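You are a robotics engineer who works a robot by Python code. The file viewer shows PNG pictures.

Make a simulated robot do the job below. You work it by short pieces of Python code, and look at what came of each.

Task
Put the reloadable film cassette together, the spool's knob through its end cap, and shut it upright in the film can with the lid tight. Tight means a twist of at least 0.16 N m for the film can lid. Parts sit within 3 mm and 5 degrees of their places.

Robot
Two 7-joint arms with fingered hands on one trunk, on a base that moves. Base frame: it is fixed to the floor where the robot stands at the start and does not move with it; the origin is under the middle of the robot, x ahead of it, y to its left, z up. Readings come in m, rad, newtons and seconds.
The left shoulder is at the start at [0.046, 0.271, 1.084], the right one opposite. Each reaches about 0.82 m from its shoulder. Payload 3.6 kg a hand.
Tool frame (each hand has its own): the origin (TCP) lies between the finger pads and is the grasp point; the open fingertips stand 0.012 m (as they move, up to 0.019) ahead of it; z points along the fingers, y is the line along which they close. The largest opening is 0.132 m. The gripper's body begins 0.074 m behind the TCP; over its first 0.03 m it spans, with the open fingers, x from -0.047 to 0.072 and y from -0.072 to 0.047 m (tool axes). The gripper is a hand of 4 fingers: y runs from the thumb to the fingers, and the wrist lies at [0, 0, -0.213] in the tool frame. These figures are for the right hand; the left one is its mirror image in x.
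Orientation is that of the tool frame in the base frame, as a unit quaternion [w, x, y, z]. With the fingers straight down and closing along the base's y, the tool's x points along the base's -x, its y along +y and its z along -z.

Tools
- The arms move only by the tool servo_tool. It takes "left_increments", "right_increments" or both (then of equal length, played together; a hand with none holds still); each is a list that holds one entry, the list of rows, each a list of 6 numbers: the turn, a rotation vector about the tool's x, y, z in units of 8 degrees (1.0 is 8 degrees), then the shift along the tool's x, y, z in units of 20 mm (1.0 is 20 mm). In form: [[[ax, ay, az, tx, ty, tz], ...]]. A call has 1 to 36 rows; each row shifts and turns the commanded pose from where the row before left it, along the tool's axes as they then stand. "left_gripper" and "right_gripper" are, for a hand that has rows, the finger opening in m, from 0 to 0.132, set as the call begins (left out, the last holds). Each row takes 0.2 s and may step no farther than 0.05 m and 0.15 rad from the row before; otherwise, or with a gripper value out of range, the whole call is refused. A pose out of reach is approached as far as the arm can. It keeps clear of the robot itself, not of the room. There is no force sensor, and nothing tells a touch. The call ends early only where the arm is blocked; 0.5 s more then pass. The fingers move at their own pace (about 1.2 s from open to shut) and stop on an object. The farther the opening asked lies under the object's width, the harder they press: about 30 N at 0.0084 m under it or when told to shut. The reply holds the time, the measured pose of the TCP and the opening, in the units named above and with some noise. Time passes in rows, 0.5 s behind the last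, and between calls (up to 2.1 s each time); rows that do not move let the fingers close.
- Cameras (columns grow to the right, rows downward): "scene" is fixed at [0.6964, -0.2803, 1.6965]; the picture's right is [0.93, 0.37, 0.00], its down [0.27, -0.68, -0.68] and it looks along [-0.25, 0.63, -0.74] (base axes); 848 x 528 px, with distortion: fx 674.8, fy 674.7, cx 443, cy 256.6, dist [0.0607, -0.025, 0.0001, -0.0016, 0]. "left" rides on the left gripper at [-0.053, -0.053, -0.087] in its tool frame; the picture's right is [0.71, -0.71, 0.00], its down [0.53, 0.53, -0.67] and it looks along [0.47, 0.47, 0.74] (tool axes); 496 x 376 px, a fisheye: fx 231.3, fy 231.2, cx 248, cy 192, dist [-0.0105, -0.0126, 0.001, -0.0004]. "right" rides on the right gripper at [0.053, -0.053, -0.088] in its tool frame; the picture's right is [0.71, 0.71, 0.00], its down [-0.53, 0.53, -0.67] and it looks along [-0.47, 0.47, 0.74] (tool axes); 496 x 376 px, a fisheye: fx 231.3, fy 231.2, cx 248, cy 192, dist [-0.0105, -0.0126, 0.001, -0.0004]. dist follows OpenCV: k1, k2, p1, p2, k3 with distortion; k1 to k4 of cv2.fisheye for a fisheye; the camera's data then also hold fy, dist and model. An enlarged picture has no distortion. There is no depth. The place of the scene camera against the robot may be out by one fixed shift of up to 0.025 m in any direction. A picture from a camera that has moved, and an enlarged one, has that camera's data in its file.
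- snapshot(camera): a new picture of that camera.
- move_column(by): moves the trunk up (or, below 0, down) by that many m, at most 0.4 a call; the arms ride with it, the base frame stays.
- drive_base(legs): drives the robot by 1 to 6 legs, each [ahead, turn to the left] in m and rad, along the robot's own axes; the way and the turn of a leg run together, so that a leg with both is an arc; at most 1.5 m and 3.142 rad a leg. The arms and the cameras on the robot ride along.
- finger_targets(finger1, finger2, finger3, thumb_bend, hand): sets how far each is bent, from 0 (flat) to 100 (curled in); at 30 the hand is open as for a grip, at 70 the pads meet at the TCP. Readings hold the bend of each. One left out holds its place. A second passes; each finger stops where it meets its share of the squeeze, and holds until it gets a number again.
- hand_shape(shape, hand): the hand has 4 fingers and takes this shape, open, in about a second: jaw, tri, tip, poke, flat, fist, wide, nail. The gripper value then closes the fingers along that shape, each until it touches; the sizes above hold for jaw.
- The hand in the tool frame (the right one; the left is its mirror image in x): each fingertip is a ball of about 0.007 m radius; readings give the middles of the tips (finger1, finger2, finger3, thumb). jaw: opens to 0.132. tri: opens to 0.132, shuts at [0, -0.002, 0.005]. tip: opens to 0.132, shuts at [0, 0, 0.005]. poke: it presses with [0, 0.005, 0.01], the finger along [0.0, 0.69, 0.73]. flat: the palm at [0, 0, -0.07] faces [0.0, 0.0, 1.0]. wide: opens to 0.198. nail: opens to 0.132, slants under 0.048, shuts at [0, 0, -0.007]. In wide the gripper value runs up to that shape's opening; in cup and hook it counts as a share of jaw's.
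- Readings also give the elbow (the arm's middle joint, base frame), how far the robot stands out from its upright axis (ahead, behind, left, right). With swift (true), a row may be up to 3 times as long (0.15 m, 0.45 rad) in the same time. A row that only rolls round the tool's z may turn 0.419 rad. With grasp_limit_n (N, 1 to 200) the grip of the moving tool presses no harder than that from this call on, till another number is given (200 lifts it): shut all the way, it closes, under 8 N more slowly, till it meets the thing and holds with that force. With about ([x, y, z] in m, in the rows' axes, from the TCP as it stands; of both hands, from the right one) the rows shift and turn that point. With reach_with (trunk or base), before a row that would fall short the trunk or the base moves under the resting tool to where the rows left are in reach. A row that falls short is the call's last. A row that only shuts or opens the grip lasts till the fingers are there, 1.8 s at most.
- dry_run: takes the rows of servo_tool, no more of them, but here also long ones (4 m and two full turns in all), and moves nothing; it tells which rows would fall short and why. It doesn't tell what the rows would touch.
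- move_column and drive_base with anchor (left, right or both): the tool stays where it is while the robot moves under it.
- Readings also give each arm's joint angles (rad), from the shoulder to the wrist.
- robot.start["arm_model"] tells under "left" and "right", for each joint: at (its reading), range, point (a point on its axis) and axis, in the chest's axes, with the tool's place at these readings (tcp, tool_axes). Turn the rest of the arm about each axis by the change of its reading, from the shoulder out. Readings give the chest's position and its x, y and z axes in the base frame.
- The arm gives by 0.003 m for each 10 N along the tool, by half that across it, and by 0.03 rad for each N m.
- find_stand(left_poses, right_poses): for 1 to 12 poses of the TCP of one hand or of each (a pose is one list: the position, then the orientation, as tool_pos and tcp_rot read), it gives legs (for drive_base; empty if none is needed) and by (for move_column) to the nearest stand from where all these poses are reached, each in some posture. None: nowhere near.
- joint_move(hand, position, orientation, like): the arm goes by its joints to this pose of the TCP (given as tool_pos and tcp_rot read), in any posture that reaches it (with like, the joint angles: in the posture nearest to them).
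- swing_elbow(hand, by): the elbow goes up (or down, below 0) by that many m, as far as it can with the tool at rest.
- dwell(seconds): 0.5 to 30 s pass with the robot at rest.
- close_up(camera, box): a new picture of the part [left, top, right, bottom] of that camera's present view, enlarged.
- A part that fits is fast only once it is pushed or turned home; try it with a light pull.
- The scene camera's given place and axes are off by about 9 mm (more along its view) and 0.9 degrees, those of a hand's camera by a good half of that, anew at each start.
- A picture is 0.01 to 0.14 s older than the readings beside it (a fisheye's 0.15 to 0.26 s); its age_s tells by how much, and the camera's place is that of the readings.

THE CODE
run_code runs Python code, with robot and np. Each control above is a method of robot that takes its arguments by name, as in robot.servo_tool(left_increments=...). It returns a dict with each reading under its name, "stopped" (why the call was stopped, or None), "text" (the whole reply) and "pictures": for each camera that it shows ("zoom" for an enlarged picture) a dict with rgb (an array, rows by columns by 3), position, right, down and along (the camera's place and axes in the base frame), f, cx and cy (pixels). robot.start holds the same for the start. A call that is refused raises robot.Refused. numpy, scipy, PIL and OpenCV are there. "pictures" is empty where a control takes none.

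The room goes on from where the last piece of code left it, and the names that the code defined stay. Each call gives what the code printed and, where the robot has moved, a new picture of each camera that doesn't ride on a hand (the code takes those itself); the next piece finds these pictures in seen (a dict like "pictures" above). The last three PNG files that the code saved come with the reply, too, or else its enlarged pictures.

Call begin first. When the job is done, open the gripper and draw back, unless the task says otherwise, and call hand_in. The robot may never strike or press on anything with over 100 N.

Request:
begin()

```text
The code runs in /workdir/runs/start0.
t: 0.0
left_tool_pos: [0.4152, 0.411, 1.2645]
left_tcp_rot: [0.001, -0.001, 1.0, 0.0]
left_grip_width: 0.1318
left_shape: jaw
left_bend: [30.0, 30.0, 30.0, 30.0]
left_fingertips: [[-0.0726, -0.0001, 0.0046], [0.0001, 0.0734, 0.0045], [0.0729, -0.0002, 0.0049], [0.0004, -0.0728, 0.0049]]
left_joint angles: [2.8, 1.122, -2.468, 0.974, -0.707, 2.011, -1.471]
left_elbow: [0.1621, 0.4174, 1.3364]
right_tool_pos: [0.3519, -0.0433, 1.2637]
right_tcp_rot: [0.0, 0.0, 1.0, 0.0]
right_grip_width: 0.132
right_shape: jaw
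right_bend: [30.0, 30.0, 30.0, 30.0]
right_fingertips: [[0.0717, -0.0002, 0.0053], [0.0, 0.0728, 0.0053], [-0.0721, -0.0009, 0.0052], [-0.0007, -0.0731, 0.0047]]
right_joint angles: [2.56, 0.63, -1.454, 1.058, 2.435, -2.011, -0.405]
right_elbow: [0.2336, -0.2677, 1.3356]
trunk travel left (down, up): [-0.325, 0.351]
robot x, y, heading: [-0.0004, -0.0005, -0.004]
stands out: [0.496, 0.25, 0.492, 0.343]
chest position: [0.0163, 0.0003, 1.0491]
chest axes: [[0.9969, -0.0001, -0.0787], [0.0001, 1.0, 0.0], [0.0787, 0.0, 0.9969]]
at 0 s; pictures: scene
```

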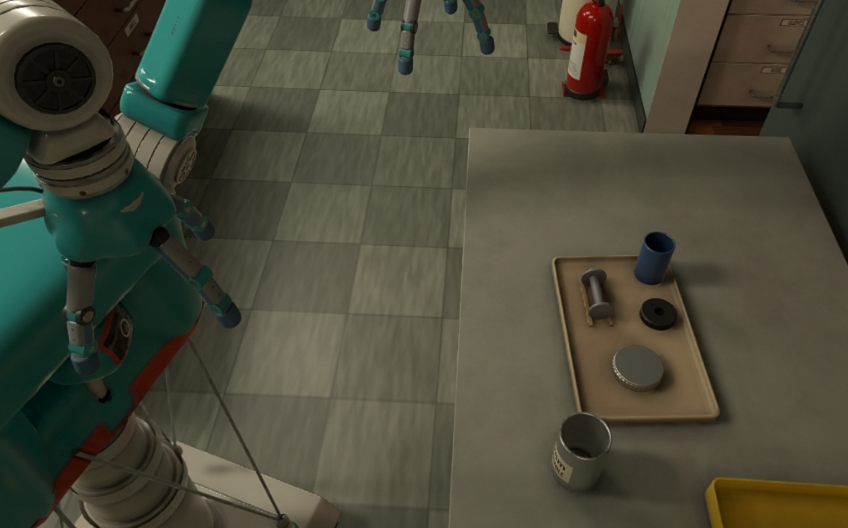

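```python
import json
s=robot.start
print(s.keys())
for k,v in s.items():
    if k not in('pictures','text'): print(k, v)
p=s['pictures']['scene']
print({k:v for k,v in p.items() if k!='rgb'})
z1=robot.close_up(camera='scene',box=[540,220,700,340])
z2=robot.close_up(camera='scene',box=[530,330,730,500])
print({k:v for k,v in z1['pictures']['zoom'].items() if k!='rgb'}, z1['pictures']['zoom']['rgb'].shape)
```

```text
dict_keys(['stopped', 'text', 't', 'left_tool_pos', 'left_tcp_rot', 'left_grip_width', 'left_shape', 'left_bend', 'left_fingertips', 'left_joint angles', 'left_elbow', 'right_tool_pos', 'right_tcp_rot', 'right_grip_width', 'right_shape', 'right_bend', 'right_fingertips', 'right_joint angles', 'right_elbow', 'trunk travel left (down, up)', 'robot x, y, heading', 'stands out', 'chest position', 'chest axes', 'pictures', 'arm_model'])
stopped None
t 0.0
left_tool_pos [0.4152, 0.411, 1.2645]
left_tcp_rot [0.001, -0.001, 1.0, 0.0]
left_grip_width 0.1318
left_shape jaw
left_bend [30.0, 30.0, 30.0, 30.0]
left_fingertips [[-0.0726, -0.0001, 0.0046], [0.0001, 0.0734, 0.0045], [0.0729, -0.0002, 0.0049], [0.0004, -0.0728, 0.0049]]
left_joint angles [2.8, 1.122, -2.468, 0.974, -0.707, 2.011, -1.471]
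left_elbow [0.1621, 0.4174, 1.3364]
right_tool_pos [0.3519, -0.0433, 1.2637]
right_tcp_rot [0.0, 0.0, 1.0, 0.0]
right_grip_width 0.132
right_shape jaw
right_bend [30.0, 30.0, 30.0, 30.0]
right_fingertips [[0.0717, -0.0002, 0.0053], [0.0, 0.0728, 0.0053], [-0.0721, -0.0009, 0.0052], [-0.0007, -0.0731, 0.0047]]
right_joint angles [2.56, 0.63, -1.454, 1.058, 2.435, -2.011, -0.405]
right_elbow [0.2336, -0.2677, 1.3356]
trunk travel left (down, up) [-0.325, 0.351]
robot x, y, heading [-0.0004, -0.0005, -0.004]
stands out [0.496, 0.25, 0.492, 0.343]
chest position [0.0163, 0.0003, 1.0491]
chest axes [[0.9969, -0.0001, -0.0787], [0.0001, 1.0, 0.0], [0.0787, 0.0, 0.9969]]
arm_model {'left': {'at': [2.79933, 1.12172, -2.46807, 0.9732, -0.70616, 2.01132, -1.47149], 'range': [[-1.15192, 2.96706], [-0.40143, 2.56563], [-2.56563, 2.56563], [0.03491, 2.51327], [-2.86234, 2.86234], [-2.00713, 2.00713], [-3.00197, 3.00197]], 'point': [[0.0191, 0.2145, 0.0015], [0.0258, 0.271, 0.0388], [0.0471, 0.3188, 0.1164], [0.1228, 0.4169, 0.2986], [0.1933, 0.4284, 0.3637], [0.3624, 0.4108, 0.4609], [0.3668, 0.4108, 0.4061]], 'axis': [[0.0002, -0.9553, -0.2956], [-0.9422, -0.0992, 0.3199], [-0.2279, -0.51, -0.8294], [0.3959, 0.7297, -0.5575], [-0.8636, 0.0895, -0.4961], [0.0987, 0.9951, 0.0078], [-0.0789, 0.0, 0.9969]], 'slides': [False, False, False, False, False, False, False], 'tcp': [0.3792, 0.4108, 0.2487], 'tool_axes': [[-0.9969, -0.0001, -0.0789], [-0.0001, 1.0, 0.0], [0.0789, 0.0, -0.9969]]}, 'right': {'at': [2.5611, 0.62989, -1.45386, 1.0568, 2.43439, -2.01149, -0.40561], 'range': [[-1.15192, 2.96706], [-0.40143, 2.56563], [-2.56563, 2.56563], [0.03491, 2.51327], [-2.86234, 2.86234], [-2.00713, 2.00713], [-3.00197, 3.00197]], 'point': [[0.0191, -0.2146, 0.0014], [0.0301, -0.2717, 0.0367], [0.0786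, -0.2788, 0.1164], [0.194, -0.2663, 0.3037], [0.2359, -0.206, 0.3666], [0.2992, -0.0435, 0.4555], [0.3036, -0.0434, 0.4007]], 'axis': [[-0.0002, -0.9554, 0.2955], [0.8366, -0.1621, -0.5233], [0.5182, -0.0757, 0.8519], [-0.8516, 0.0462, 0.5221], [0.3235, 0.8301, 0.4542], [0.9154, -0.3961, 0.0721], [0.0789, 0.0008, -0.9969]], 'slides': [False, False, False, False, False, False, False], 'tcp': [0.316, -0.0433, 0.2433], 'tool_axes': [[-0.9969, 0.0017, -0.0789], [0.0016, 1.0, 0.0009], [0.0789, 0.0008, -0.9969]]}}
{'position': array([ 0.6964, -0.2803,  1.6965]), 'right': array([0.9299, 0.3678, 0.    ]), 'down': array([ 0.2708, -0.6845, -0.6768]), 'along': array([-0.2489,  0.6294, -0.7361]), 'f': 674.8, 'cx': 443.0, 'cy': 256.6, 'fy': 674.7, 'dist': array([ 0.0607, -0.025 ,  0.0001, -0.0016,  0.    ]), 'model': 'radial', 'age_s': 0.11}
{'position': array([ 0.6964, -0.2803,  1.6965]), 'right': array([0.9299, 0.3678, 0.    ]), 'down': array([ 0.2708, -0.6845, -0.6768]), 'along': array([-0.2489,  0.6294, -0.7361]), 'f': 2967.0, 'cx': -350.5, 'cy': 160.6, 'age_s': 0.11} (527, 848, 3)
at 0 s; pictures: 002_zoom.png, 003_zoom.png
```

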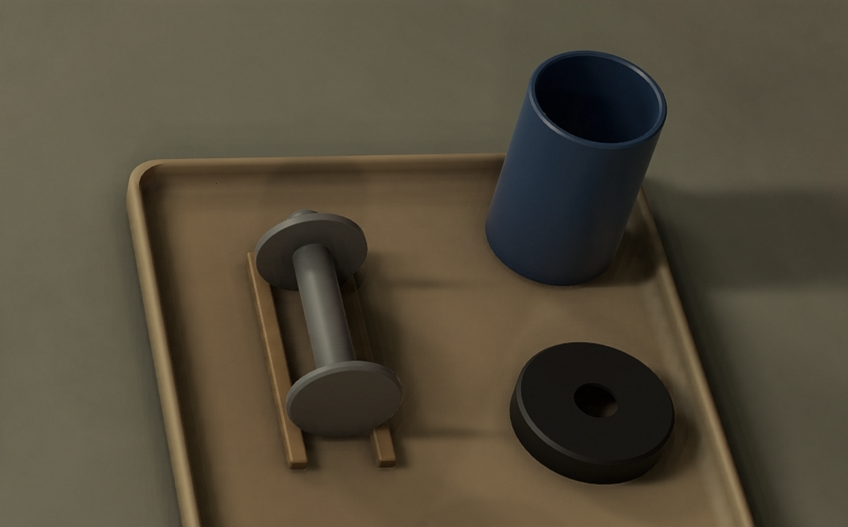

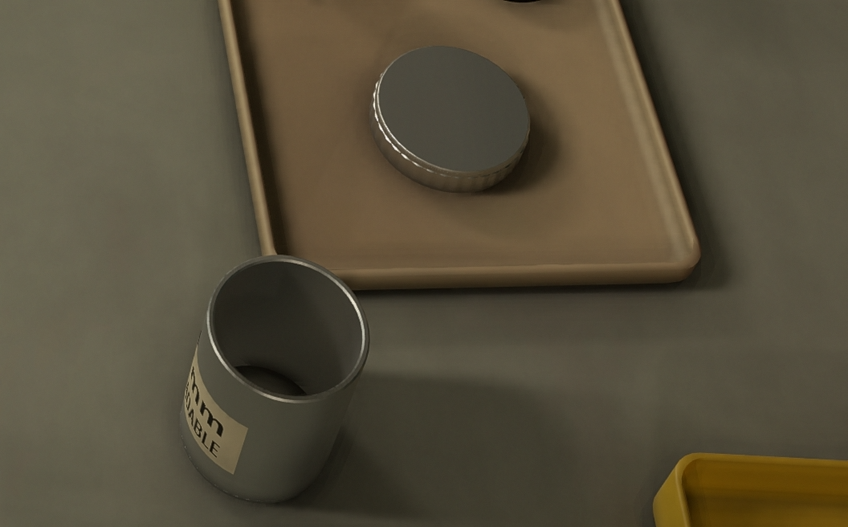

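```python
import cv2, numpy as np
from PIL import Image
from scipy.spatial.transform import Rotation as Rot
np.set_printoptions(precision=4,suppress=True)
def q2R(q): return Rot.from_quat([q[1],q[2],q[3],q[0]]).as_matrix()
def R2q(R):
    q=Rot.from_matrix(R).as_quat(); return [q[3],q[0],q[1],q[2]]
def ray(p,u,v):
    fx=p['f'];fy=p.get('fy',fx)
    K=np.array([[fx,0,p['cx']],[0,fy,p['cy']],[0,0,1.]])
    pt=np.array([[[u,v]]],float)
    m=p.get('model')
    if m is None: x,y=(u-p['cx'])/fx,(v-p['cy'])/fy
    elif m=='radial': x,y=cv2.undistortPoints(pt,K,np.array(p['dist']))[0,0]
    else: x,y=cv2.fisheye.undistortPoints(pt,K,np.array(p['dist']))[0,0]
    d=np.array(p['right'])*x+np.array(p['down'])*y+np.array(p['along'])
    return np.array(p['position']),d/np.linalg.norm(d)
def hit(p,u,v,z):
    o,d=ray(p,u,v); return o+d*(z-o[2])/d[2]
def proj(p,P):
    P=np.atleast_2d(P)-np.array(p['position'])
    C=np.stack([P@np.array(p['right']),P@np.array(p['down']),P@np.array(p['along'])],1)
    fx=p['f'];fy=p.get('fy',fx)
    K=np.array([[fx,0,p['cx']],[0,fy,p['cy']],[0,0,1.]])
    m=p.get('model')
    if m is None: return np.stack([C[:,0]/C[:,2]*fx+p['cx'],C[:,1]/C[:,2]*fy+p['cy']],1)
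    if m=='radial': return cv2.projectPoints(C,np.zeros(3),np.zeros(3),K,np.array(p['dist']))[0][:,0]
    return cv2.fisheye.projectPoints(C[None],np.zeros(3),np.zeros(3),K,np.array(p['dist']))[0][0]
def tri(rays):
    A=np.zeros((3,3));b=np.zeros(3)
    for o,d in rays:
        M=np.eye(3)-np.outer(d,d);A+=M;b+=M@o
    X=np.linalg.solve(A,b)
    return X,[np.linalg.norm((np.eye(3)-np.outer(d,d))@(X-o)) for o,d in rays]
def save(p,name,sc=1):
    im=Image.fromarray(np.asarray(p['rgb'] if isinstance(p,dict) else p).astype(np.uint8))
    if sc!=1: im=im.resize((int(im.width*sc),int(im.height*sc)),Image.LANCZOS)
    im.save(name)
def snap(c): return robot.snapshot(camera=c)['pictures'][c]
def zoom(c,box): return robot.close_up(camera=c,box=[int(b) for b in box])['pictures']['zoom']
sc0=s['pictures']['scene']; Z1=z1['pictures']['zoom']; Z2=z2['pictures']['zoom']
L0=snap('left');R0=snap('right')
save(L0,'l.png',2);save(R0,'r.png',2)
print({k:v for k,v in R0.items() if k!='rgb'})
for z in (0.75,0.85,0.9,0.95):
    print(z,[hit(sc0,*uv,z) for uv in [(470,128),(450,527),(575,475),(650,272),(638,372)]])
```

```text
{'position': array([ 0.2994, -0.0952,  1.3507]), 'right': array([-0.7058,  0.7084,  0.0011]), 'down': array([0.5277, 0.5246, 0.6681]), 'along': array([ 0.4727,  0.4721, -0.7441]), 'f': 231.3, 'cx': 248.0, 'cy': 192.0, 'fy': 231.2, 'dist': array([-0.0105, -0.0126,  0.001 , -0.0004]), 'model': 'fisheye', 'age_s': 0.201}
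0.75 [array([0.2862, 0.9264, 0.75  ]), array([0.5725, 0.0601, 0.75  ]), array([0.7151, 0.1971, 0.75  ]), array([0.7485, 0.6344, 0.75  ]), array([0.7682, 0.4077, 0.75  ])]
0.85 [array([0.3295, 0.7989, 0.85  ]), array([0.5856, 0.0241, 0.85  ]), array([0.7131, 0.1467, 0.85  ]), array([0.743 , 0.5378, 0.85  ]), array([0.7606, 0.335 , 0.85  ])]
0.9 [array([0.3512, 0.7351, 0.9   ]), array([0.5921, 0.0062, 0.9   ]), array([0.7122, 0.1215, 0.9   ]), array([0.7402, 0.4894, 0.9   ]), array([0.7568, 0.2987, 0.9   ])]
0.95 [array([0.3729, 0.6714, 0.95  ]), array([ 0.5987, -0.0118,  0.95  ]), array([0.7112, 0.0962, 0.95  ]), array([0.7375, 0.4411, 0.95  ]), array([0.753 , 0.2623, 0.95  ])]
at 0 s; pictures: l.png, r.png
```

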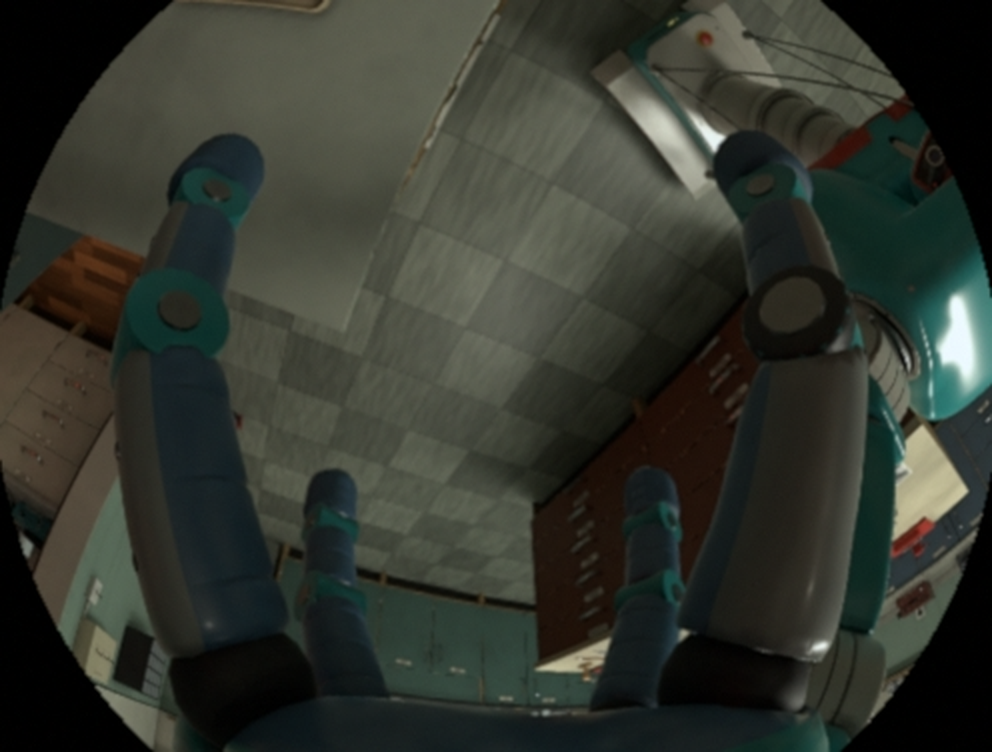

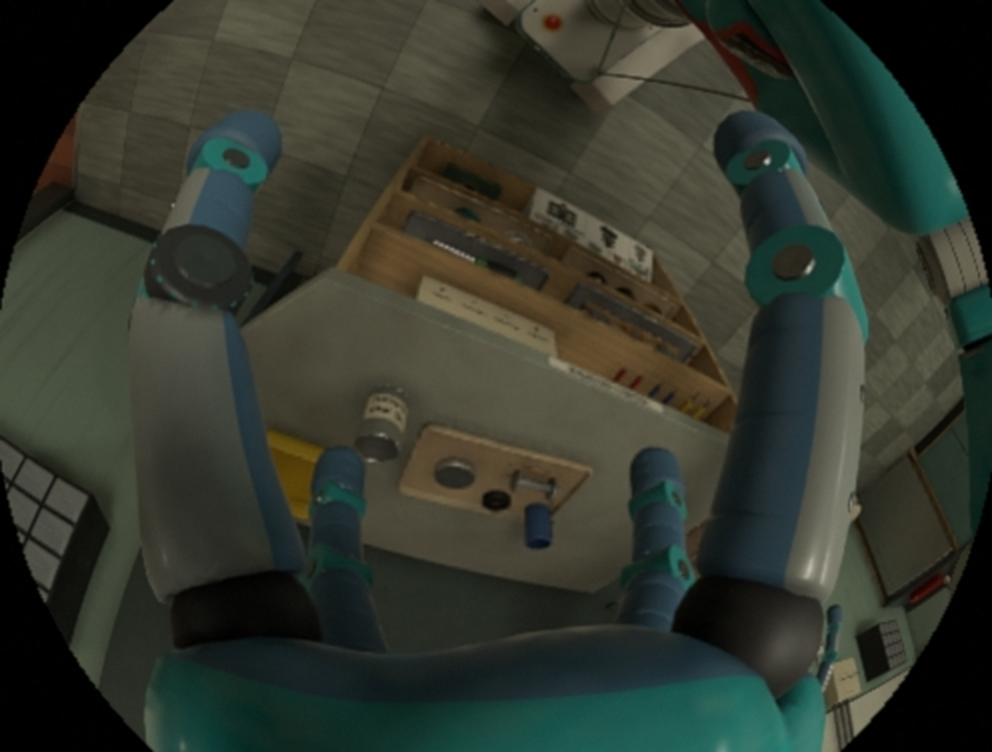

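```python
for n,a,b in [('lid',(638,366),(454,473)),('cap',(658,312),(496,501)),('shell',(659,242),(538,541)),('can',(584,435),(380,447)),('traycorner',(553,258),(592,468))]:
    print(n,tri([ray(sc0,*a),ray(R0,b[0]/2,b[1]/2)]))
print('corner',tri([ray(sc0,470,128),ray(L0,345/2,331/2)]))
zz=zoom('right',[160,180,320,300])
```

```text
lid (array([0.7538, 0.2766, 0.9222]), [np.float64(0.012449496683230076), np.float64(0.012449496683230334)])
cap (array([0.7643, 0.3797, 0.9211]), [np.float64(0.012353887508936554), np.float64(0.012353887508936501)])
shell (array([0.7402, 0.4566, 0.9805]), [np.float64(0.01314860815094305), np.float64(0.013148608150943042)])
can (array([0.7083, 0.116 , 0.9902]), [np.float64(0.008834332210697538), np.float64(0.00883433221069747)])
traycorner (array([0.5977, 0.4297, 0.9166]), [np.float64(0.013009613844074728), np.float64(0.013009613844074645)])
corner (array([0.382 , 0.663 , 0.9595]), [np.float64(0.006013245094514949), np.float64(0.006013245094515027)])
at 0 s; pictures: 006_zoom.png
```

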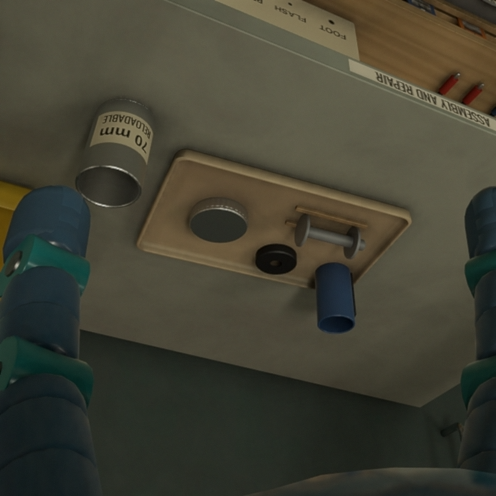

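```python
for z in (0.0,0.1,0.2,0.3):
    print(z,[hit(L0,u/2,v/2,z) for u,v in [(592,70),(700,197),(632,50),(690,12)]],[hit(R0,u/2,v/2,z) for u,v in [(595,112),(572,85),(500,25)]])
print('shelf front', [hit(R0,u/2,v/2,0) for u,v in [(425,140),(655,250)]])
print('table', [hit(R0,u/2,v/2,0.9) for u,v in [(335,268),(720,432),(595,590),(370,547)]])
a=zoom('scene',[565,255,635,335]); b=zoom('scene',[620,225,700,335])
```

```text
0.0 [array([0.2433, 0.2062, 0.    ]), array([-0.2857,  0.191 ,  0.    ]), array([0.2188, 0.0742, 0.    ]), array([ 0.212 , -0.1532, -0.    ])] [array([0.2268, 0.2301, 0.    ]), array([0.2217, 0.1262, 0.    ]), array([ 0.2396, -0.1376,  0.    ])]
0.1 [array([0.26  , 0.2174, 0.1   ]), array([-0.2299,  0.2033,  0.1   ]), array([0.2373, 0.0951, 0.1   ]), array([ 0.2309, -0.1154,  0.1   ])] [array([0.2322, 0.206 , 0.1   ]), array([0.2274, 0.1098, 0.1   ]), array([ 0.244 , -0.1345,  0.1   ])]
0.2 [array([0.2766, 0.2286, 0.2   ]), array([-0.1741,  0.2156,  0.2   ]), array([0.2557, 0.1161, 0.2   ]), array([ 0.2499, -0.0776,  0.2   ])] [array([0.2375, 0.1819, 0.2   ]), array([0.2332, 0.0934, 0.2   ]), array([ 0.2484, -0.1313,  0.2   ])]
0.3 [array([0.2932, 0.2397, 0.3   ]), array([-0.1183,  0.2279,  0.3   ]), array([0.2742, 0.137 , 0.3   ]), array([ 0.2689, -0.0399,  0.3   ])] [array([0.2429, 0.1578, 0.3   ]), array([0.2389, 0.077 , 0.3   ]), array([ 0.2529, -0.1282,  0.3   ])]
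shelf front [array([ 0.6338, -0.0477, -0.    ]), array([0.3659, 0.7142, 0.    ])]
table [array([ 0.5891, -0.0621,  0.9   ]), array([0.4064, 0.5174, 0.9   ]), array([0.9082, 0.8684, 0.9   ]), array([1.1062, 0.33  , 0.9   ])]
at 0 s; pictures: 007_zoom.png, 008_zoom.png
```

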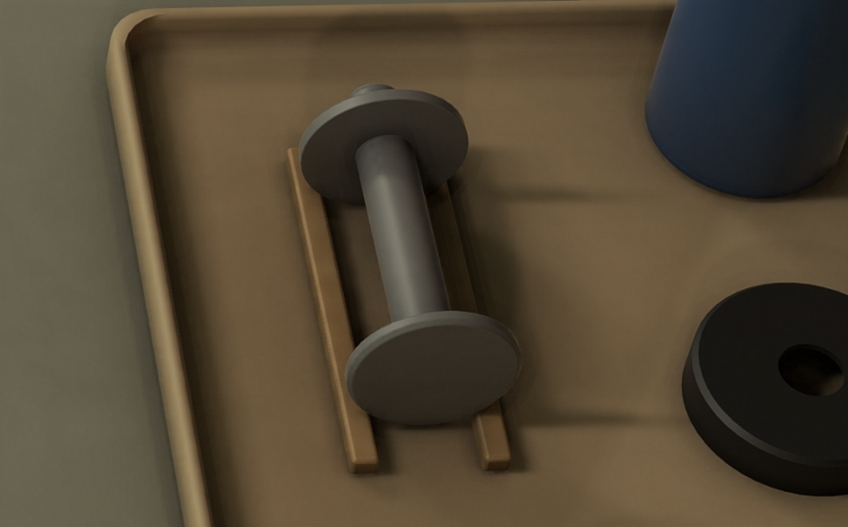

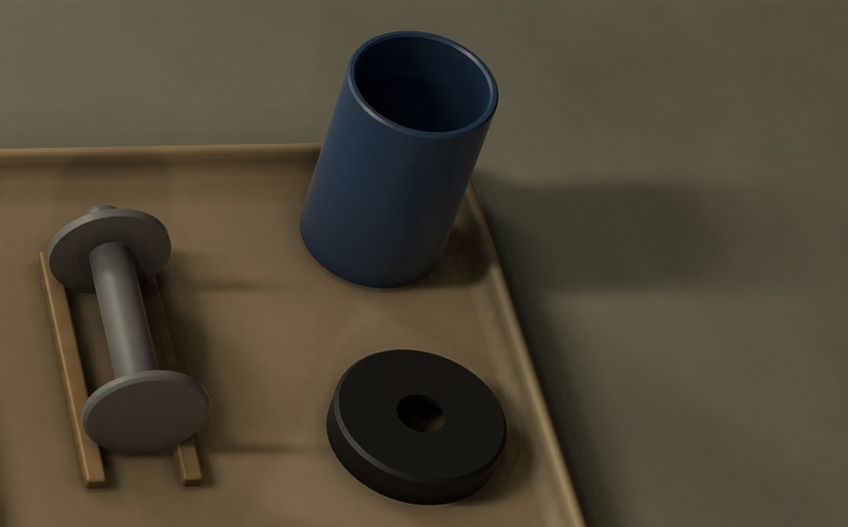

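```python
def show(r,keys=None):
    for k in (keys or ['t','stopped','left_tool_pos','left_tcp_rot','left_grip_width','right_tool_pos','right_tcp_rot','right_grip_width']):
        print(k,r.get(k))
r=robot.drive_base(legs=[[0,0.9],[0.125,0],[0,-0.58],[0.09,0]])
print(r['text'])
ST=r
```

```text
t: 6.6
left_tool_pos: [0.4232, 0.6488, 1.2632]
left_tcp_rot: [0.0, -0.164, 0.986, 0.0]
left_grip_width: 0.1318
left_shape: jaw
left_bend: [30.0, 30.0, 30.0, 30.0]
left_fingertips: [[-0.0726, -0.0001, 0.0046], [0.0001, 0.0734, 0.0045], [0.0729, -0.0002, 0.0049], [0.0004, -0.0728, 0.0049]]
left_joint angles: [2.798, 1.122, -2.464, 0.976, -0.709, 2.012, -1.47]
left_elbow: [0.1827, 0.5717, 1.3382]
right_tool_pos: [0.5101, 0.1994, 1.2629]
right_tcp_rot: [0.0, -0.164, 0.986, -0.001]
right_grip_width: 0.132
right_shape: jaw
right_bend: [30.0, 30.0, 30.0, 30.0]
right_fingertips: [[0.0717, -0.0002, 0.0053], [0.0, 0.0728, 0.0053], [-0.0721, -0.0009, 0.0052], [-0.0007, -0.0731, 0.0047]]
right_joint angles: [2.559, 0.632, -1.45, 1.061, 2.433, -2.011, -0.403]
right_elbow: [0.4726, -0.0497, 1.3355]
trunk travel left (down, up): [-0.325, 0.351]
robot x, y, heading: [0.1632, 0.1241, 0.331]
stands out: [0.496, 0.254, 0.492, 0.343]
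chest position: [0.1794, 0.1316, 1.0477]
chest axes: [[0.9434, 0.3223, -0.0783], [-0.3233, 0.9463, -0.0002], [0.074, 0.0255, 0.9969]]
at 7 s; pictures: scene
```

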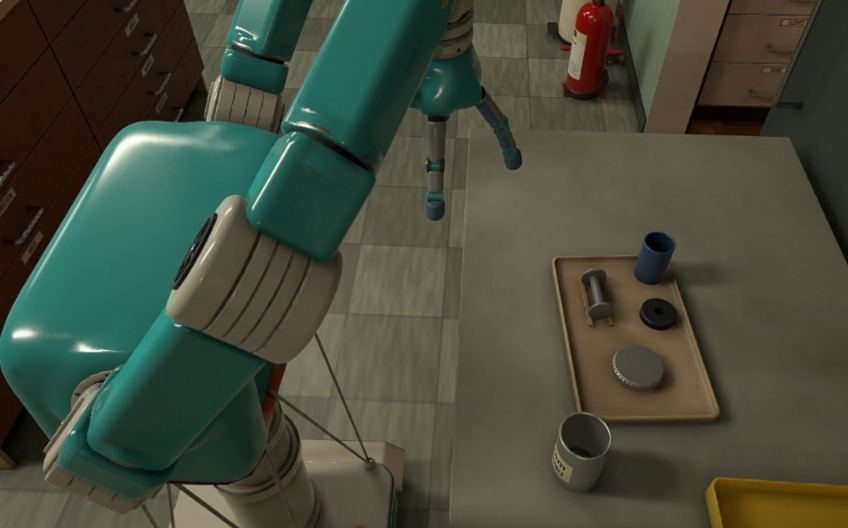

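```python
TH=0.325
EU=np.array([np.cos(TH),np.sin(TH),0]);EV=np.array([-np.sin(TH),np.cos(TH),0]);EZ=np.array([0,0,1.])
def Rz(a): return Rot.from_rotvec([0,0,a]).as_matrix()
RD=np.diag([-1.,1,-1])
def down(yaw): return Rz(yaw)@RD
def pose(h,r=None):
    r=r or ST
    return np.array(r[h+'_tool_pos']),q2R(r[h+'_tcp_rot'])
def upd(r):
    global ST
    if 'left_tool_pos' in r: ST=r
    if r.get('stopped'): print('STOPPED:',r['stopped'])
    return r
def mkrows(p0,R0,p1,R1,step=0.03,ang=0.12,n=None):
    rv=Rot.from_matrix(R0.T@R1).as_rotvec()
    if n is None: n=max(1,int(np.ceil(max(np.linalg.norm(p1-p0)/step,np.linalg.norm(rv)/ang)-1e-9)))
    rows=[];R=R0.copy()
    for i in range(n):
        t=R.T@((p1-p0)/n)
        rows.append(list(map(float,np.r_[rv/n/np.radians(8),t/0.02])))
        R=R@Rot.from_rotvec(rv/n).as_matrix()
    return rows
def servo(h,rows,grip=None,**kw):
    r=None
    for i in range(0,len(rows),36):
        a={h+'_increments':[rows[i:i+36]]}
        if grip is not None and i==0: a[h+'_gripper']=float(grip)
        r=upd(robot.servo_tool(**a,**kw))
        if r.get('stopped'): break
    return r
def err(h,p,R):
    p0,R0=pose(h); return (p-p0),Rot.from_matrix(R@R0.T).as_rotvec()
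def move(h,p,R=None,step=0.03,ang=0.12,grip=None,quiet=False,**kw):
    p0,R0=pose(h); p=np.array(p,float)
    if R is None: R=R0
    r=servo(h,mkrows(p0,R0,p,R,step,ang),grip,**kw)
    e=err(h,p,R)
    if not quiet: print(h,'at',pose(h)[0],'err mm',e[0]*1000,'deg',np.degrees(e[1]),'w',r[h+'_grip_width'])
    return r
def dry(h,p,R,frm=None):
    p0,R0=frm or pose(h)
    rows=mkrows(p0,R0,np.array(p,float),R,0.045,0.14)
    return robot.dry_run(**{h+'_increments':[rows[:36]]})['text']
AM=s['arm_model']
def fk(h,q,r=None,full=False):
    r=r or ST; m=AM[h]
    R=np.eye(3);t=np.zeros(3);pts=[]
    for i in range(7):
        Ri=Rot.from_rotvec(np.array(m['axis'][i])*(q[i]-m['at'][i])).as_matrix();pi=np.array(m['point'][i])
        pts.append(R@pi+t)
        t=t+R@(pi-Ri@pi);R=R@Ri
    C=np.array(r['chest axes']).T;c=np.array(r['chest position'])
    P=C@(R@np.array(m['tcp'])+t)+c;RR=C@R@np.array(m['tool_axes']).T
    if full: return P,RR,[C@x+c for x in pts]
    return P,RR
r=upd(robot.move_column(by=0.2,anchor='both'))
print(r['text'])
for h in('left','right'):
    P,RR=fk(h,ST[h+'_joint angles']);print(P,pose(h)[0],Rot.from_matrix(RR.T@pose(h)[1]).as_rotvec())
```

```text
t: 9.9
left_tool_pos: [0.4243, 0.6493, 1.2628]
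left_tcp_rot: [-0.001, -0.164, 0.986, 0.0]
left_grip_width: 0.1318
left_shape: jaw
left_bend: [30.0, 30.0, 30.0, 30.0]
left_fingertips: [[-0.0726, -0.0001, 0.0046], [0.0001, 0.0734, 0.0045], [0.0729, -0.0002, 0.0049], [0.0004, -0.0728, 0.0049]]
left_joint angles: [2.644, 1.349, -2.56, 1.641, -0.834, 1.456, -1.248]
left_elbow: [0.1348, 0.622, 1.4888]
right_tool_pos: [0.512, 0.1984, 1.2612]
right_tcp_rot: [-0.001, -0.164, 0.987, 0.0]
right_grip_width: 0.132
right_shape: jaw
right_bend: [30.0, 30.0, 30.0, 30.0]
right_fingertips: [[0.0717, -0.0002, 0.0053], [0.0, 0.0728, 0.0053], [-0.0721, -0.0009, 0.0052], [-0.0007, -0.0731, 0.0047]]
right_joint angles: [2.255, 0.742, -1.562, 1.716, 2.297, -1.47, -0.22]
right_elbow: [0.5202, -0.0895, 1.4896]
trunk travel left (down, up): [-0.525, 0.151]
robot x, y, heading: [0.1632, 0.1241, 0.331]
stands out: [0.497, 0.254, 0.557, 0.379]
chest position: [0.1654, 0.1266, 1.2442]
chest axes: [[0.9463, 0.3231, -0.0076], [-0.3231, 0.9464, -0.0001], [0.0072, 0.0025, 1.0]]
[0.4232 0.6481 1.2627] [0.4243 0.6493 1.2628] [-0.0011  0.0005 -0.0013]
[0.5101 0.198  1.2621] [0.512  0.1984 1.2612] [-0.0005  0.0007 -0.0039]
at 10 s; pictures: scene
```

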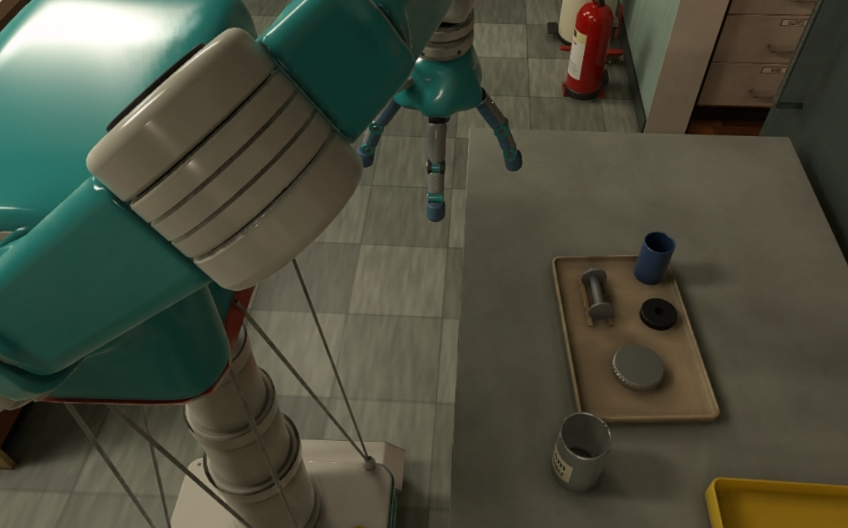

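```python
print(dry('right',[0.66,0.27,1.10],down(TH)))
r=move('right',[0.66,0.27,1.10],down(TH))
print(ST['right_joint angles'],ST['right_elbow'])
VIEWS=[]
def look(h,name=None,wait=0.5):
    if wait: upd(robot.dwell(seconds=wait))
    r=robot.snapshot(camera=h); p=r['pictures'][h]
    p['hand']=h; p['pose']=pose(h,r) if h+'_tool_pos' in r else pose(h)
    VIEWS.append(p)
    if name: save(p,name,2)
    return p
p=look('right','r.png')
print(robot.snapshot(camera='right').keys())
```

```text
every row is in reach
right fingertips at the last pose, as now bent (base frame): [[0.59, 0.247, 1.098], [0.636, 0.338, 1.099], [0.727, 0.293, 1.099], [0.682, 0.201, 1.098]]
right at [0.6603 0.2722 1.1038] err mm [-0.3 -2.2 -3.8] deg [ 0.0185 -0.113  -0.134 ] w 0.132
[1.89, 0.391, -1.705, 1.11, 2.059, -1.365, -0.576] [0.567, 0.0038, 1.3658]
dict_keys(['stopped', 'text', 'taken', 'pictures'])
at 13 s; pictures: scene, r.png
```

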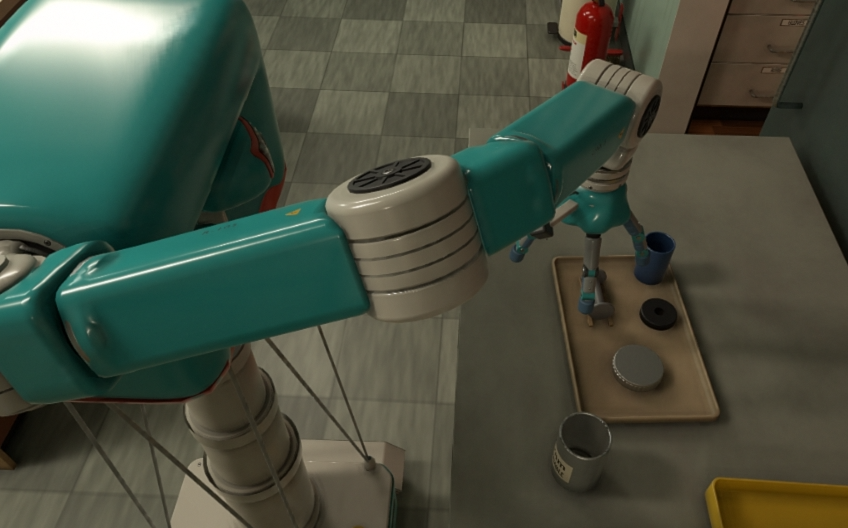

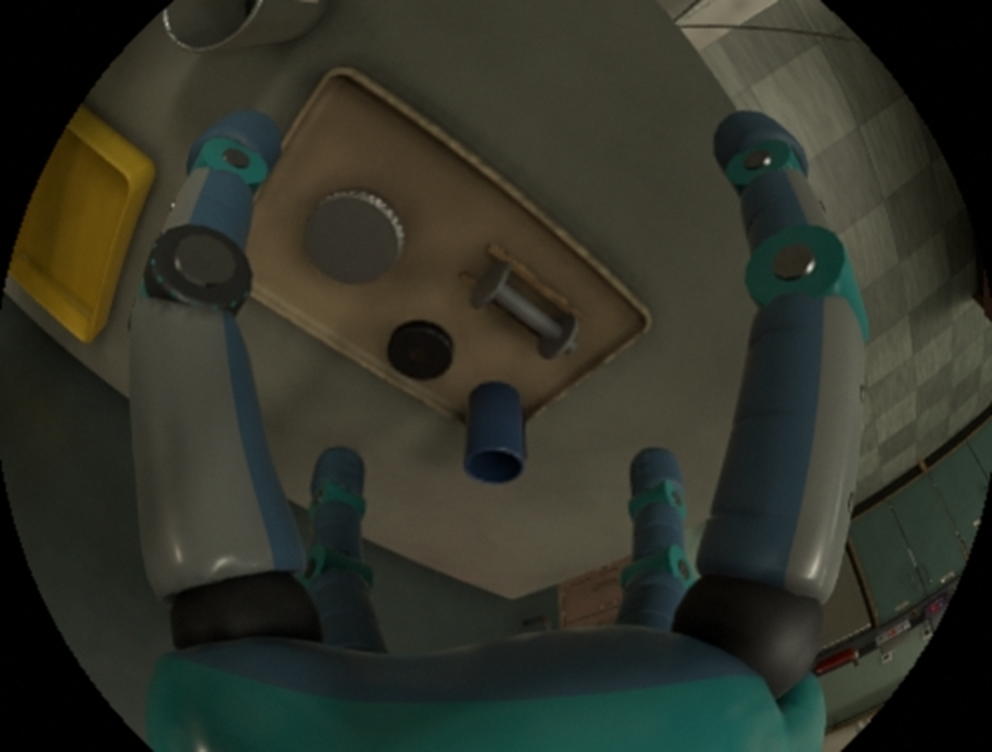

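```python
def zat(h,p,P,rad):
    uv=proj(p,P)[0]; d=np.linalg.norm(np.array(P)-p['position']); k=max(p['f']*rad/d,12)
    H,W=p['rgb'].shape[:2]
    box=[max(0,uv[0]-k),max(0,uv[1]-k),min(W,uv[0]+k),min(H,uv[1]+k)]
    z=zoom(h,np.round(box)); z['hand']=h; z['pose']=p.get('pose'); return z
a=zoom('right',[228,118,298,188]);b=zoom('right',[185,150,235,200]);c=zoom('right',[215,185,280,250])
for x in (a,b,c): print({k:v for k,v in x.items() if k!='rgb'},x['rgb'].shape)
def mosaic(ims,name,cols=3,gain=1.0,size=None):
    ims=[np.asarray(i['rgb'] if isinstance(i,dict) else i) for i in ims]
    if size: ims=[cv2.resize(i,(int(i.shape[1]*size/i.shape[0]),size),interpolation=cv2.INTER_AREA) for i in ims]
    H=max(i.shape[0] for i in ims);W=max(i.shape[1] for i in ims);rows=(len(ims)+cols-1)//cols
    M=np.zeros((rows*H,min(cols,len(ims))*W,3),np.uint8)
    for k,i in enumerate(ims):
        M[(k//cols)*H:(k//cols)*H+i.shape[0],(k%cols)*W:(k%cols)*W+i.shape[1]]=np.clip(i.astype(float)*gain,0,255)
    Image.fromarray(M).save(name)
mosaic([a,b,c],'m.png',gain=1.8)
```

```text
{'position': array([0.6276, 0.2043, 1.1894]), 'right': array([-0.8977,  0.4405,  0.0024]), 'down': array([0.3292, 0.6672, 0.6682]), 'along': array([ 0.2928,  0.6007, -0.7439]), 'f': 1550.3, 'cx': 140.8, 'cy': 522.9, 'age_s': 0.191} (496, 496, 3)
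{'position': array([0.6276, 0.2043, 1.1894]), 'right': array([-0.8977,  0.4405,  0.0024]), 'down': array([0.3292, 0.6672, 0.6682]), 'along': array([ 0.2928,  0.6007, -0.7439]), 'f': 1850.3, 'cx': 562.1, 'cy': 389.6, 'age_s': 0.191} (496, 496, 3)
{'position': array([0.6276, 0.2043, 1.1894]), 'right': array([-0.8977,  0.4405,  0.0024]), 'down': array([0.3292, 0.6672, 0.6682]), 'along': array([ 0.2928,  0.6007, -0.7439]), 'f': 1716.0, 'cx': 251.8, 'cy': 52.3, 'age_s': 0.191} (496, 496, 3)
at 13 s; pictures: m.png
```

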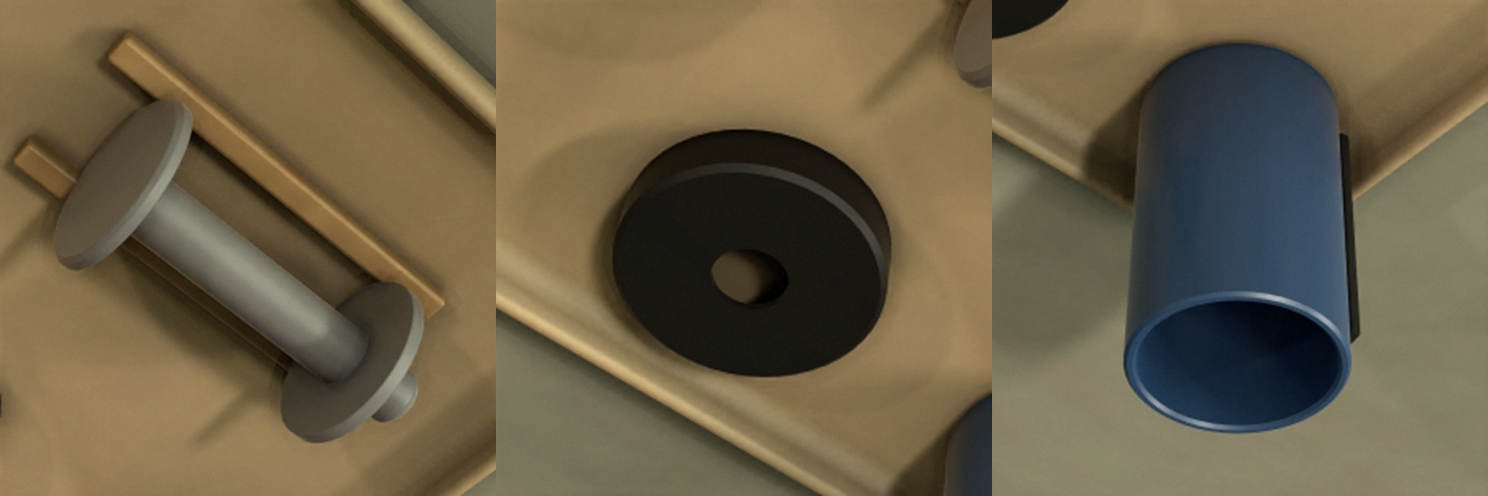

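```python
for n,a_,b_ in [('lid',(454,473),(353,240)),('cap',(496,501),(420,352)),('shell',(538,541),(494,465)),('can',(380,447),(212,12))]:
    print(n,tri([ray(R0,a_[0]/2,a_[1]/2),ray(p,b_[0]/2,b_[1]/2)]))
OB={'lid':(hit(p,353/2,240/2,0.92),0.055),'cap':(hit(p,210,176,0.918),0.045),'shell':(hit(p,247,232,0.98)-[0,0,0.035],0.065),'can':(hit(p,106,6,0.99)-[0,0,0.04],0.075),'spool':(hit(p,262,154,0.925),0.06)}
print(OB)
CAL=[]
def grab(h,names=('lid','cap','shell','can','spool')):
    p=look(h); out={'full':p}
    for n in names:
        P,rad=OB[n]; uv=proj(p,P)[0]
        d=P-p['position']; ang=np.degrees(np.arccos(d@p['along']/np.linalg.norm(d)))
        if 20<uv[0]<476 and 20<uv[1]<356 and ang<55:
            out[n]=zat(h,p,P,rad)
    return out
CAL.append(grab('right'))
for P,yaw in [([0.70,0.36,1.08],TH),([0.74,0.30,1.08],TH+0.9),([0.72,0.16,1.10],TH+0.3),([0.66,0.36,1.08],TH-0.8),([0.66,0.14,1.10],TH-0.6)]:
    move('right',P,down(yaw)); print(ST['right_joint angles'])
    CAL.append(grab('right'))
mosaic([c['full'] for c in CAL],'m.png',gain=1.5)
```

```text
lid (array([0.7671, 0.2737, 0.9049]), [np.float64(0.002147516434193741), np.float64(0.0021475164341936753)])
cap (array([0.7785, 0.3803, 0.9023]), [np.float64(0.0018215970639570353), np.float64(0.0018215970639568404)])
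shell (array([0.7587, 0.4677, 0.9584]), [np.float64(0.00092950416469994), np.float64(0.0009295041647001606)])
can (array([0.7219, 0.1114, 0.9789]), [np.float64(0.004621026412597624), np.float64(0.004621026412597746)])
{'lid': (array([0.7613, 0.2688, 0.92  ]), 0.055), 'cap': (array([0.7713, 0.3693, 0.918 ]), 0.045), 'shell': (array([0.7459, 0.4432, 0.945 ]), 0.065), 'can': (array([0.7211, 0.1132, 0.95  ]), 0.075), 'spool': (array([0.6843, 0.3642, 0.925 ]), 0.06)}
right at [0.6852 0.3273 1.0923] err mm [ 14.8  32.7 -12.3] deg [-0.0185  0.1131  0.4315] w 0.132
[1.831, 0.058, -1.674, 0.487, 2.051, -1.506, -0.813]
right at [0.6979 0.3197 1.0875] err mm [ 42.1 -19.7  -7.5] deg [ 0.      0.     38.1391] w 0.132
[1.803, 0.028, -1.646, 0.382, 2.016, -1.534, -1.122]
right at [0.7181 0.1604 1.0986] err mm [ 1.9 -0.4  1.4] deg [-0.2148  0.292  -0.0813] w 0.132
[1.808, 0.709, -1.691, 1.312, 1.967, -1.36, -0.986]
right at [0.6683 0.3367 1.0826] err mm [-8.3 23.3 -2.6] deg [ 0.4456 -0.1079 -7.0668] w 0.132
[1.848, 0.051, -1.723, 0.553, 2.1, -1.47, -0.089]
right at [0.6599 0.1385 1.0983] err mm [0.1 1.5 1.7] deg [-0.3564 -0.0664  0.1148] w 0.132
[1.932, 0.824, -1.826, 1.646, 2.025, -1.215, 0.073]
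at 24 s; pictures: scene, m.png
```

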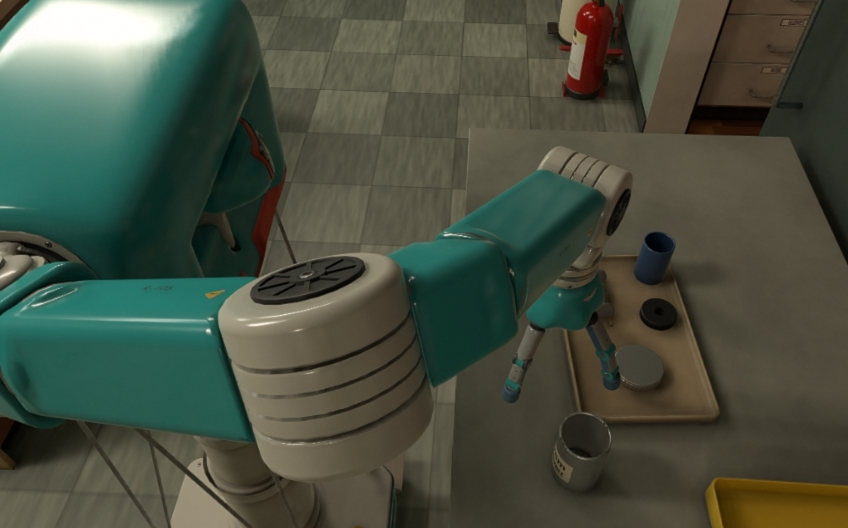

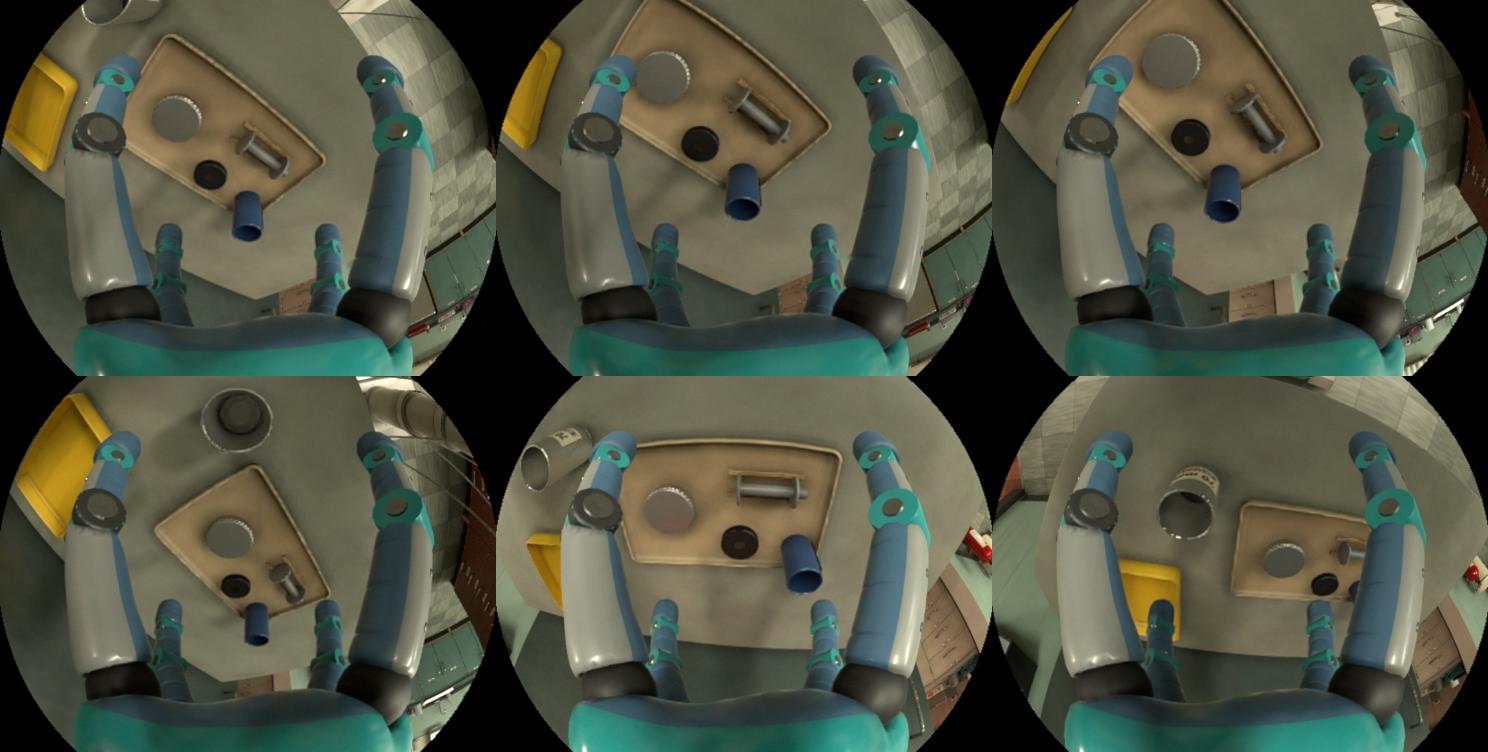

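```python
mosaic([c['can'] for c in CAL if 'can' in c]+[CAL[4]['spool'],CAL[4]['shell'],CAL[4]['lid']],'m.png',gain=1.8)
print([list(c) for c in CAL])
```

```text
[['full', 'lid', 'cap', 'shell', 'spool'], ['full', 'lid', 'cap', 'shell', 'spool'], ['full', 'lid', 'cap', 'shell', 'spool'], ['full', 'lid', 'cap', 'shell', 'can', 'spool'], ['full', 'lid', 'cap', 'shell', 'can', 'spool'], ['full', 'lid', 'cap', 'shell', 'can', 'spool']]
at 24 s; pictures: m.png
```

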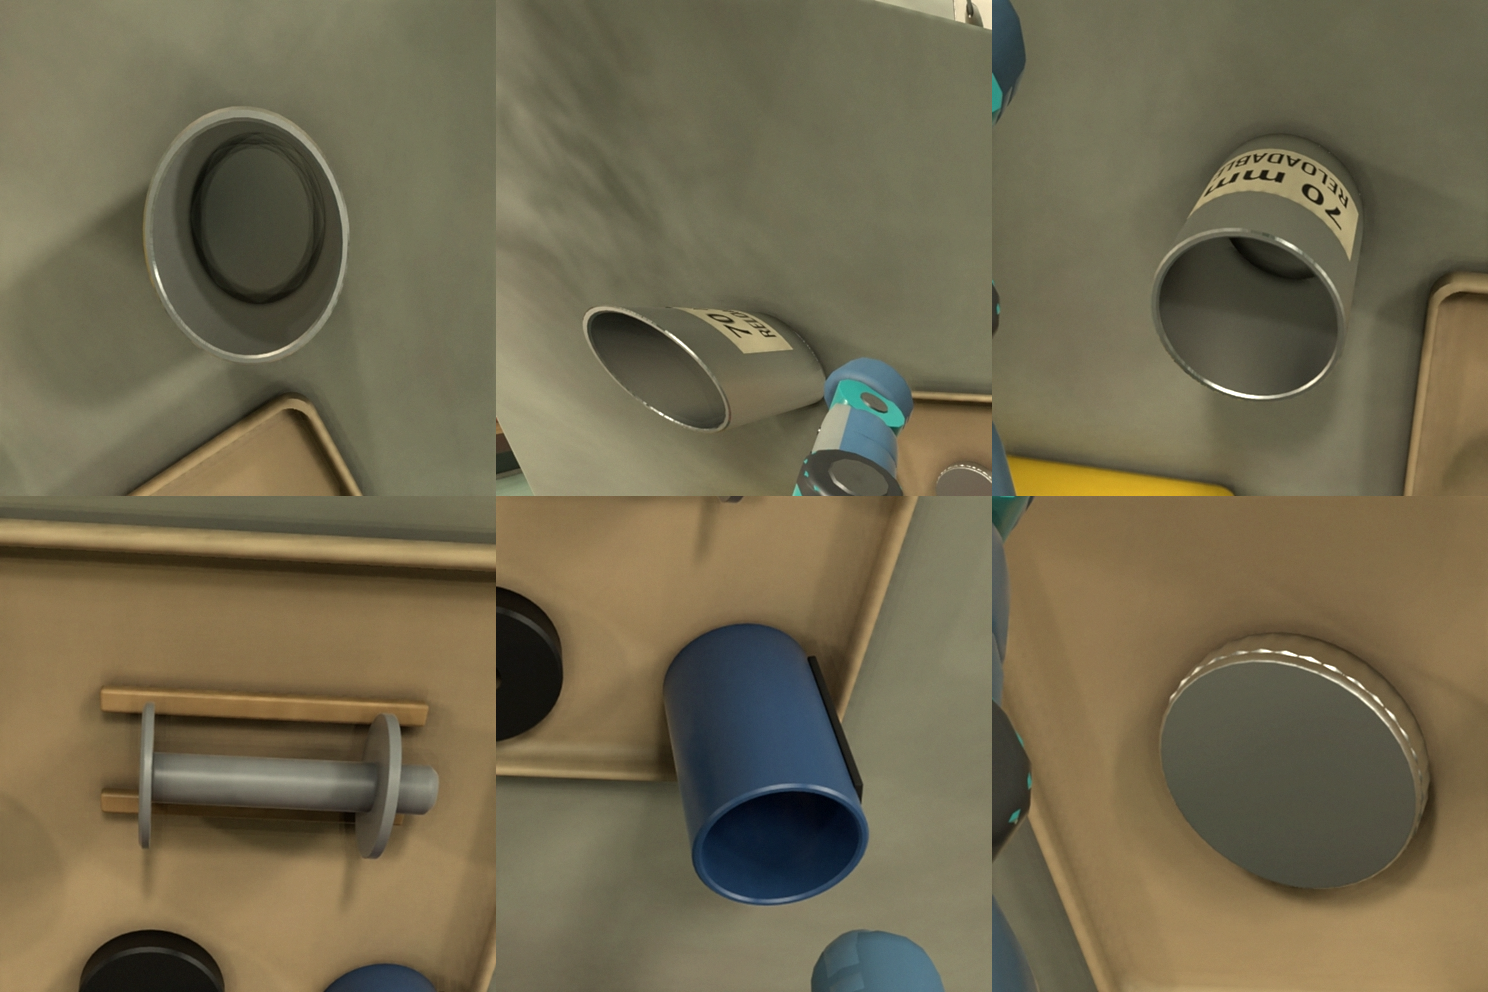

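```python
def upd(r):
    global ST
    if 'left_tool_pos' in r: ST=r
    if r.get('stopped'): print('STOPPED:',r['stopped'])
    known=('t:','left_','right_','trunk travel','robot x','stands out','chest ')
    ex=[l for l in r.get('text','').split('\n') if l.strip() and not l.startswith(known)]
    if ex: print('NOTE:',ex)
    return r
move('right',[0.60,0.0,1.12],down(TH))
r=upd(robot.drive_base(legs=[[0.06,0]])); print(r['robot x, y, heading'])
print(dry('left',[0.62,0.50,1.10],down(TH)))
move('left',[0.62,0.50,1.10],down(TH)); print(ST['left_joint angles'],ST['left_elbow'])
p=look('left','l.png')
```

```text
NOTE: ["right joints allow a turn about the tool's z of: [3.665, -2.618]"]
right at [0.6    0.0004 1.1191] err mm [ 0.  -0.4  0.9] deg [-0.0371  0.2262 -0.3789] w 0.132
[0.2193, 0.1442, 0.325]
every row is in reach
left fingertips at the last pose, as now bent (base frame): [[0.689, 0.523, 1.097], [0.597, 0.569, 1.097], [0.551, 0.476, 1.097], [0.643, 0.43, 1.097]]
NOTE: ["left joints allow a turn about the tool's z of: [2.269, -4.014]"]
left at [0.6189 0.4978 1.102 ] err mm [ 1.1  2.2 -2. ] deg [ 0.0185 -0.1131 -0.2658] w 0.1318
[2.065, 0.869, -2.101, 1.604, -0.946, 1.103, -0.77] [0.3722, 0.5976, 1.4321]
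at 31 s; pictures: scene, l.png
```

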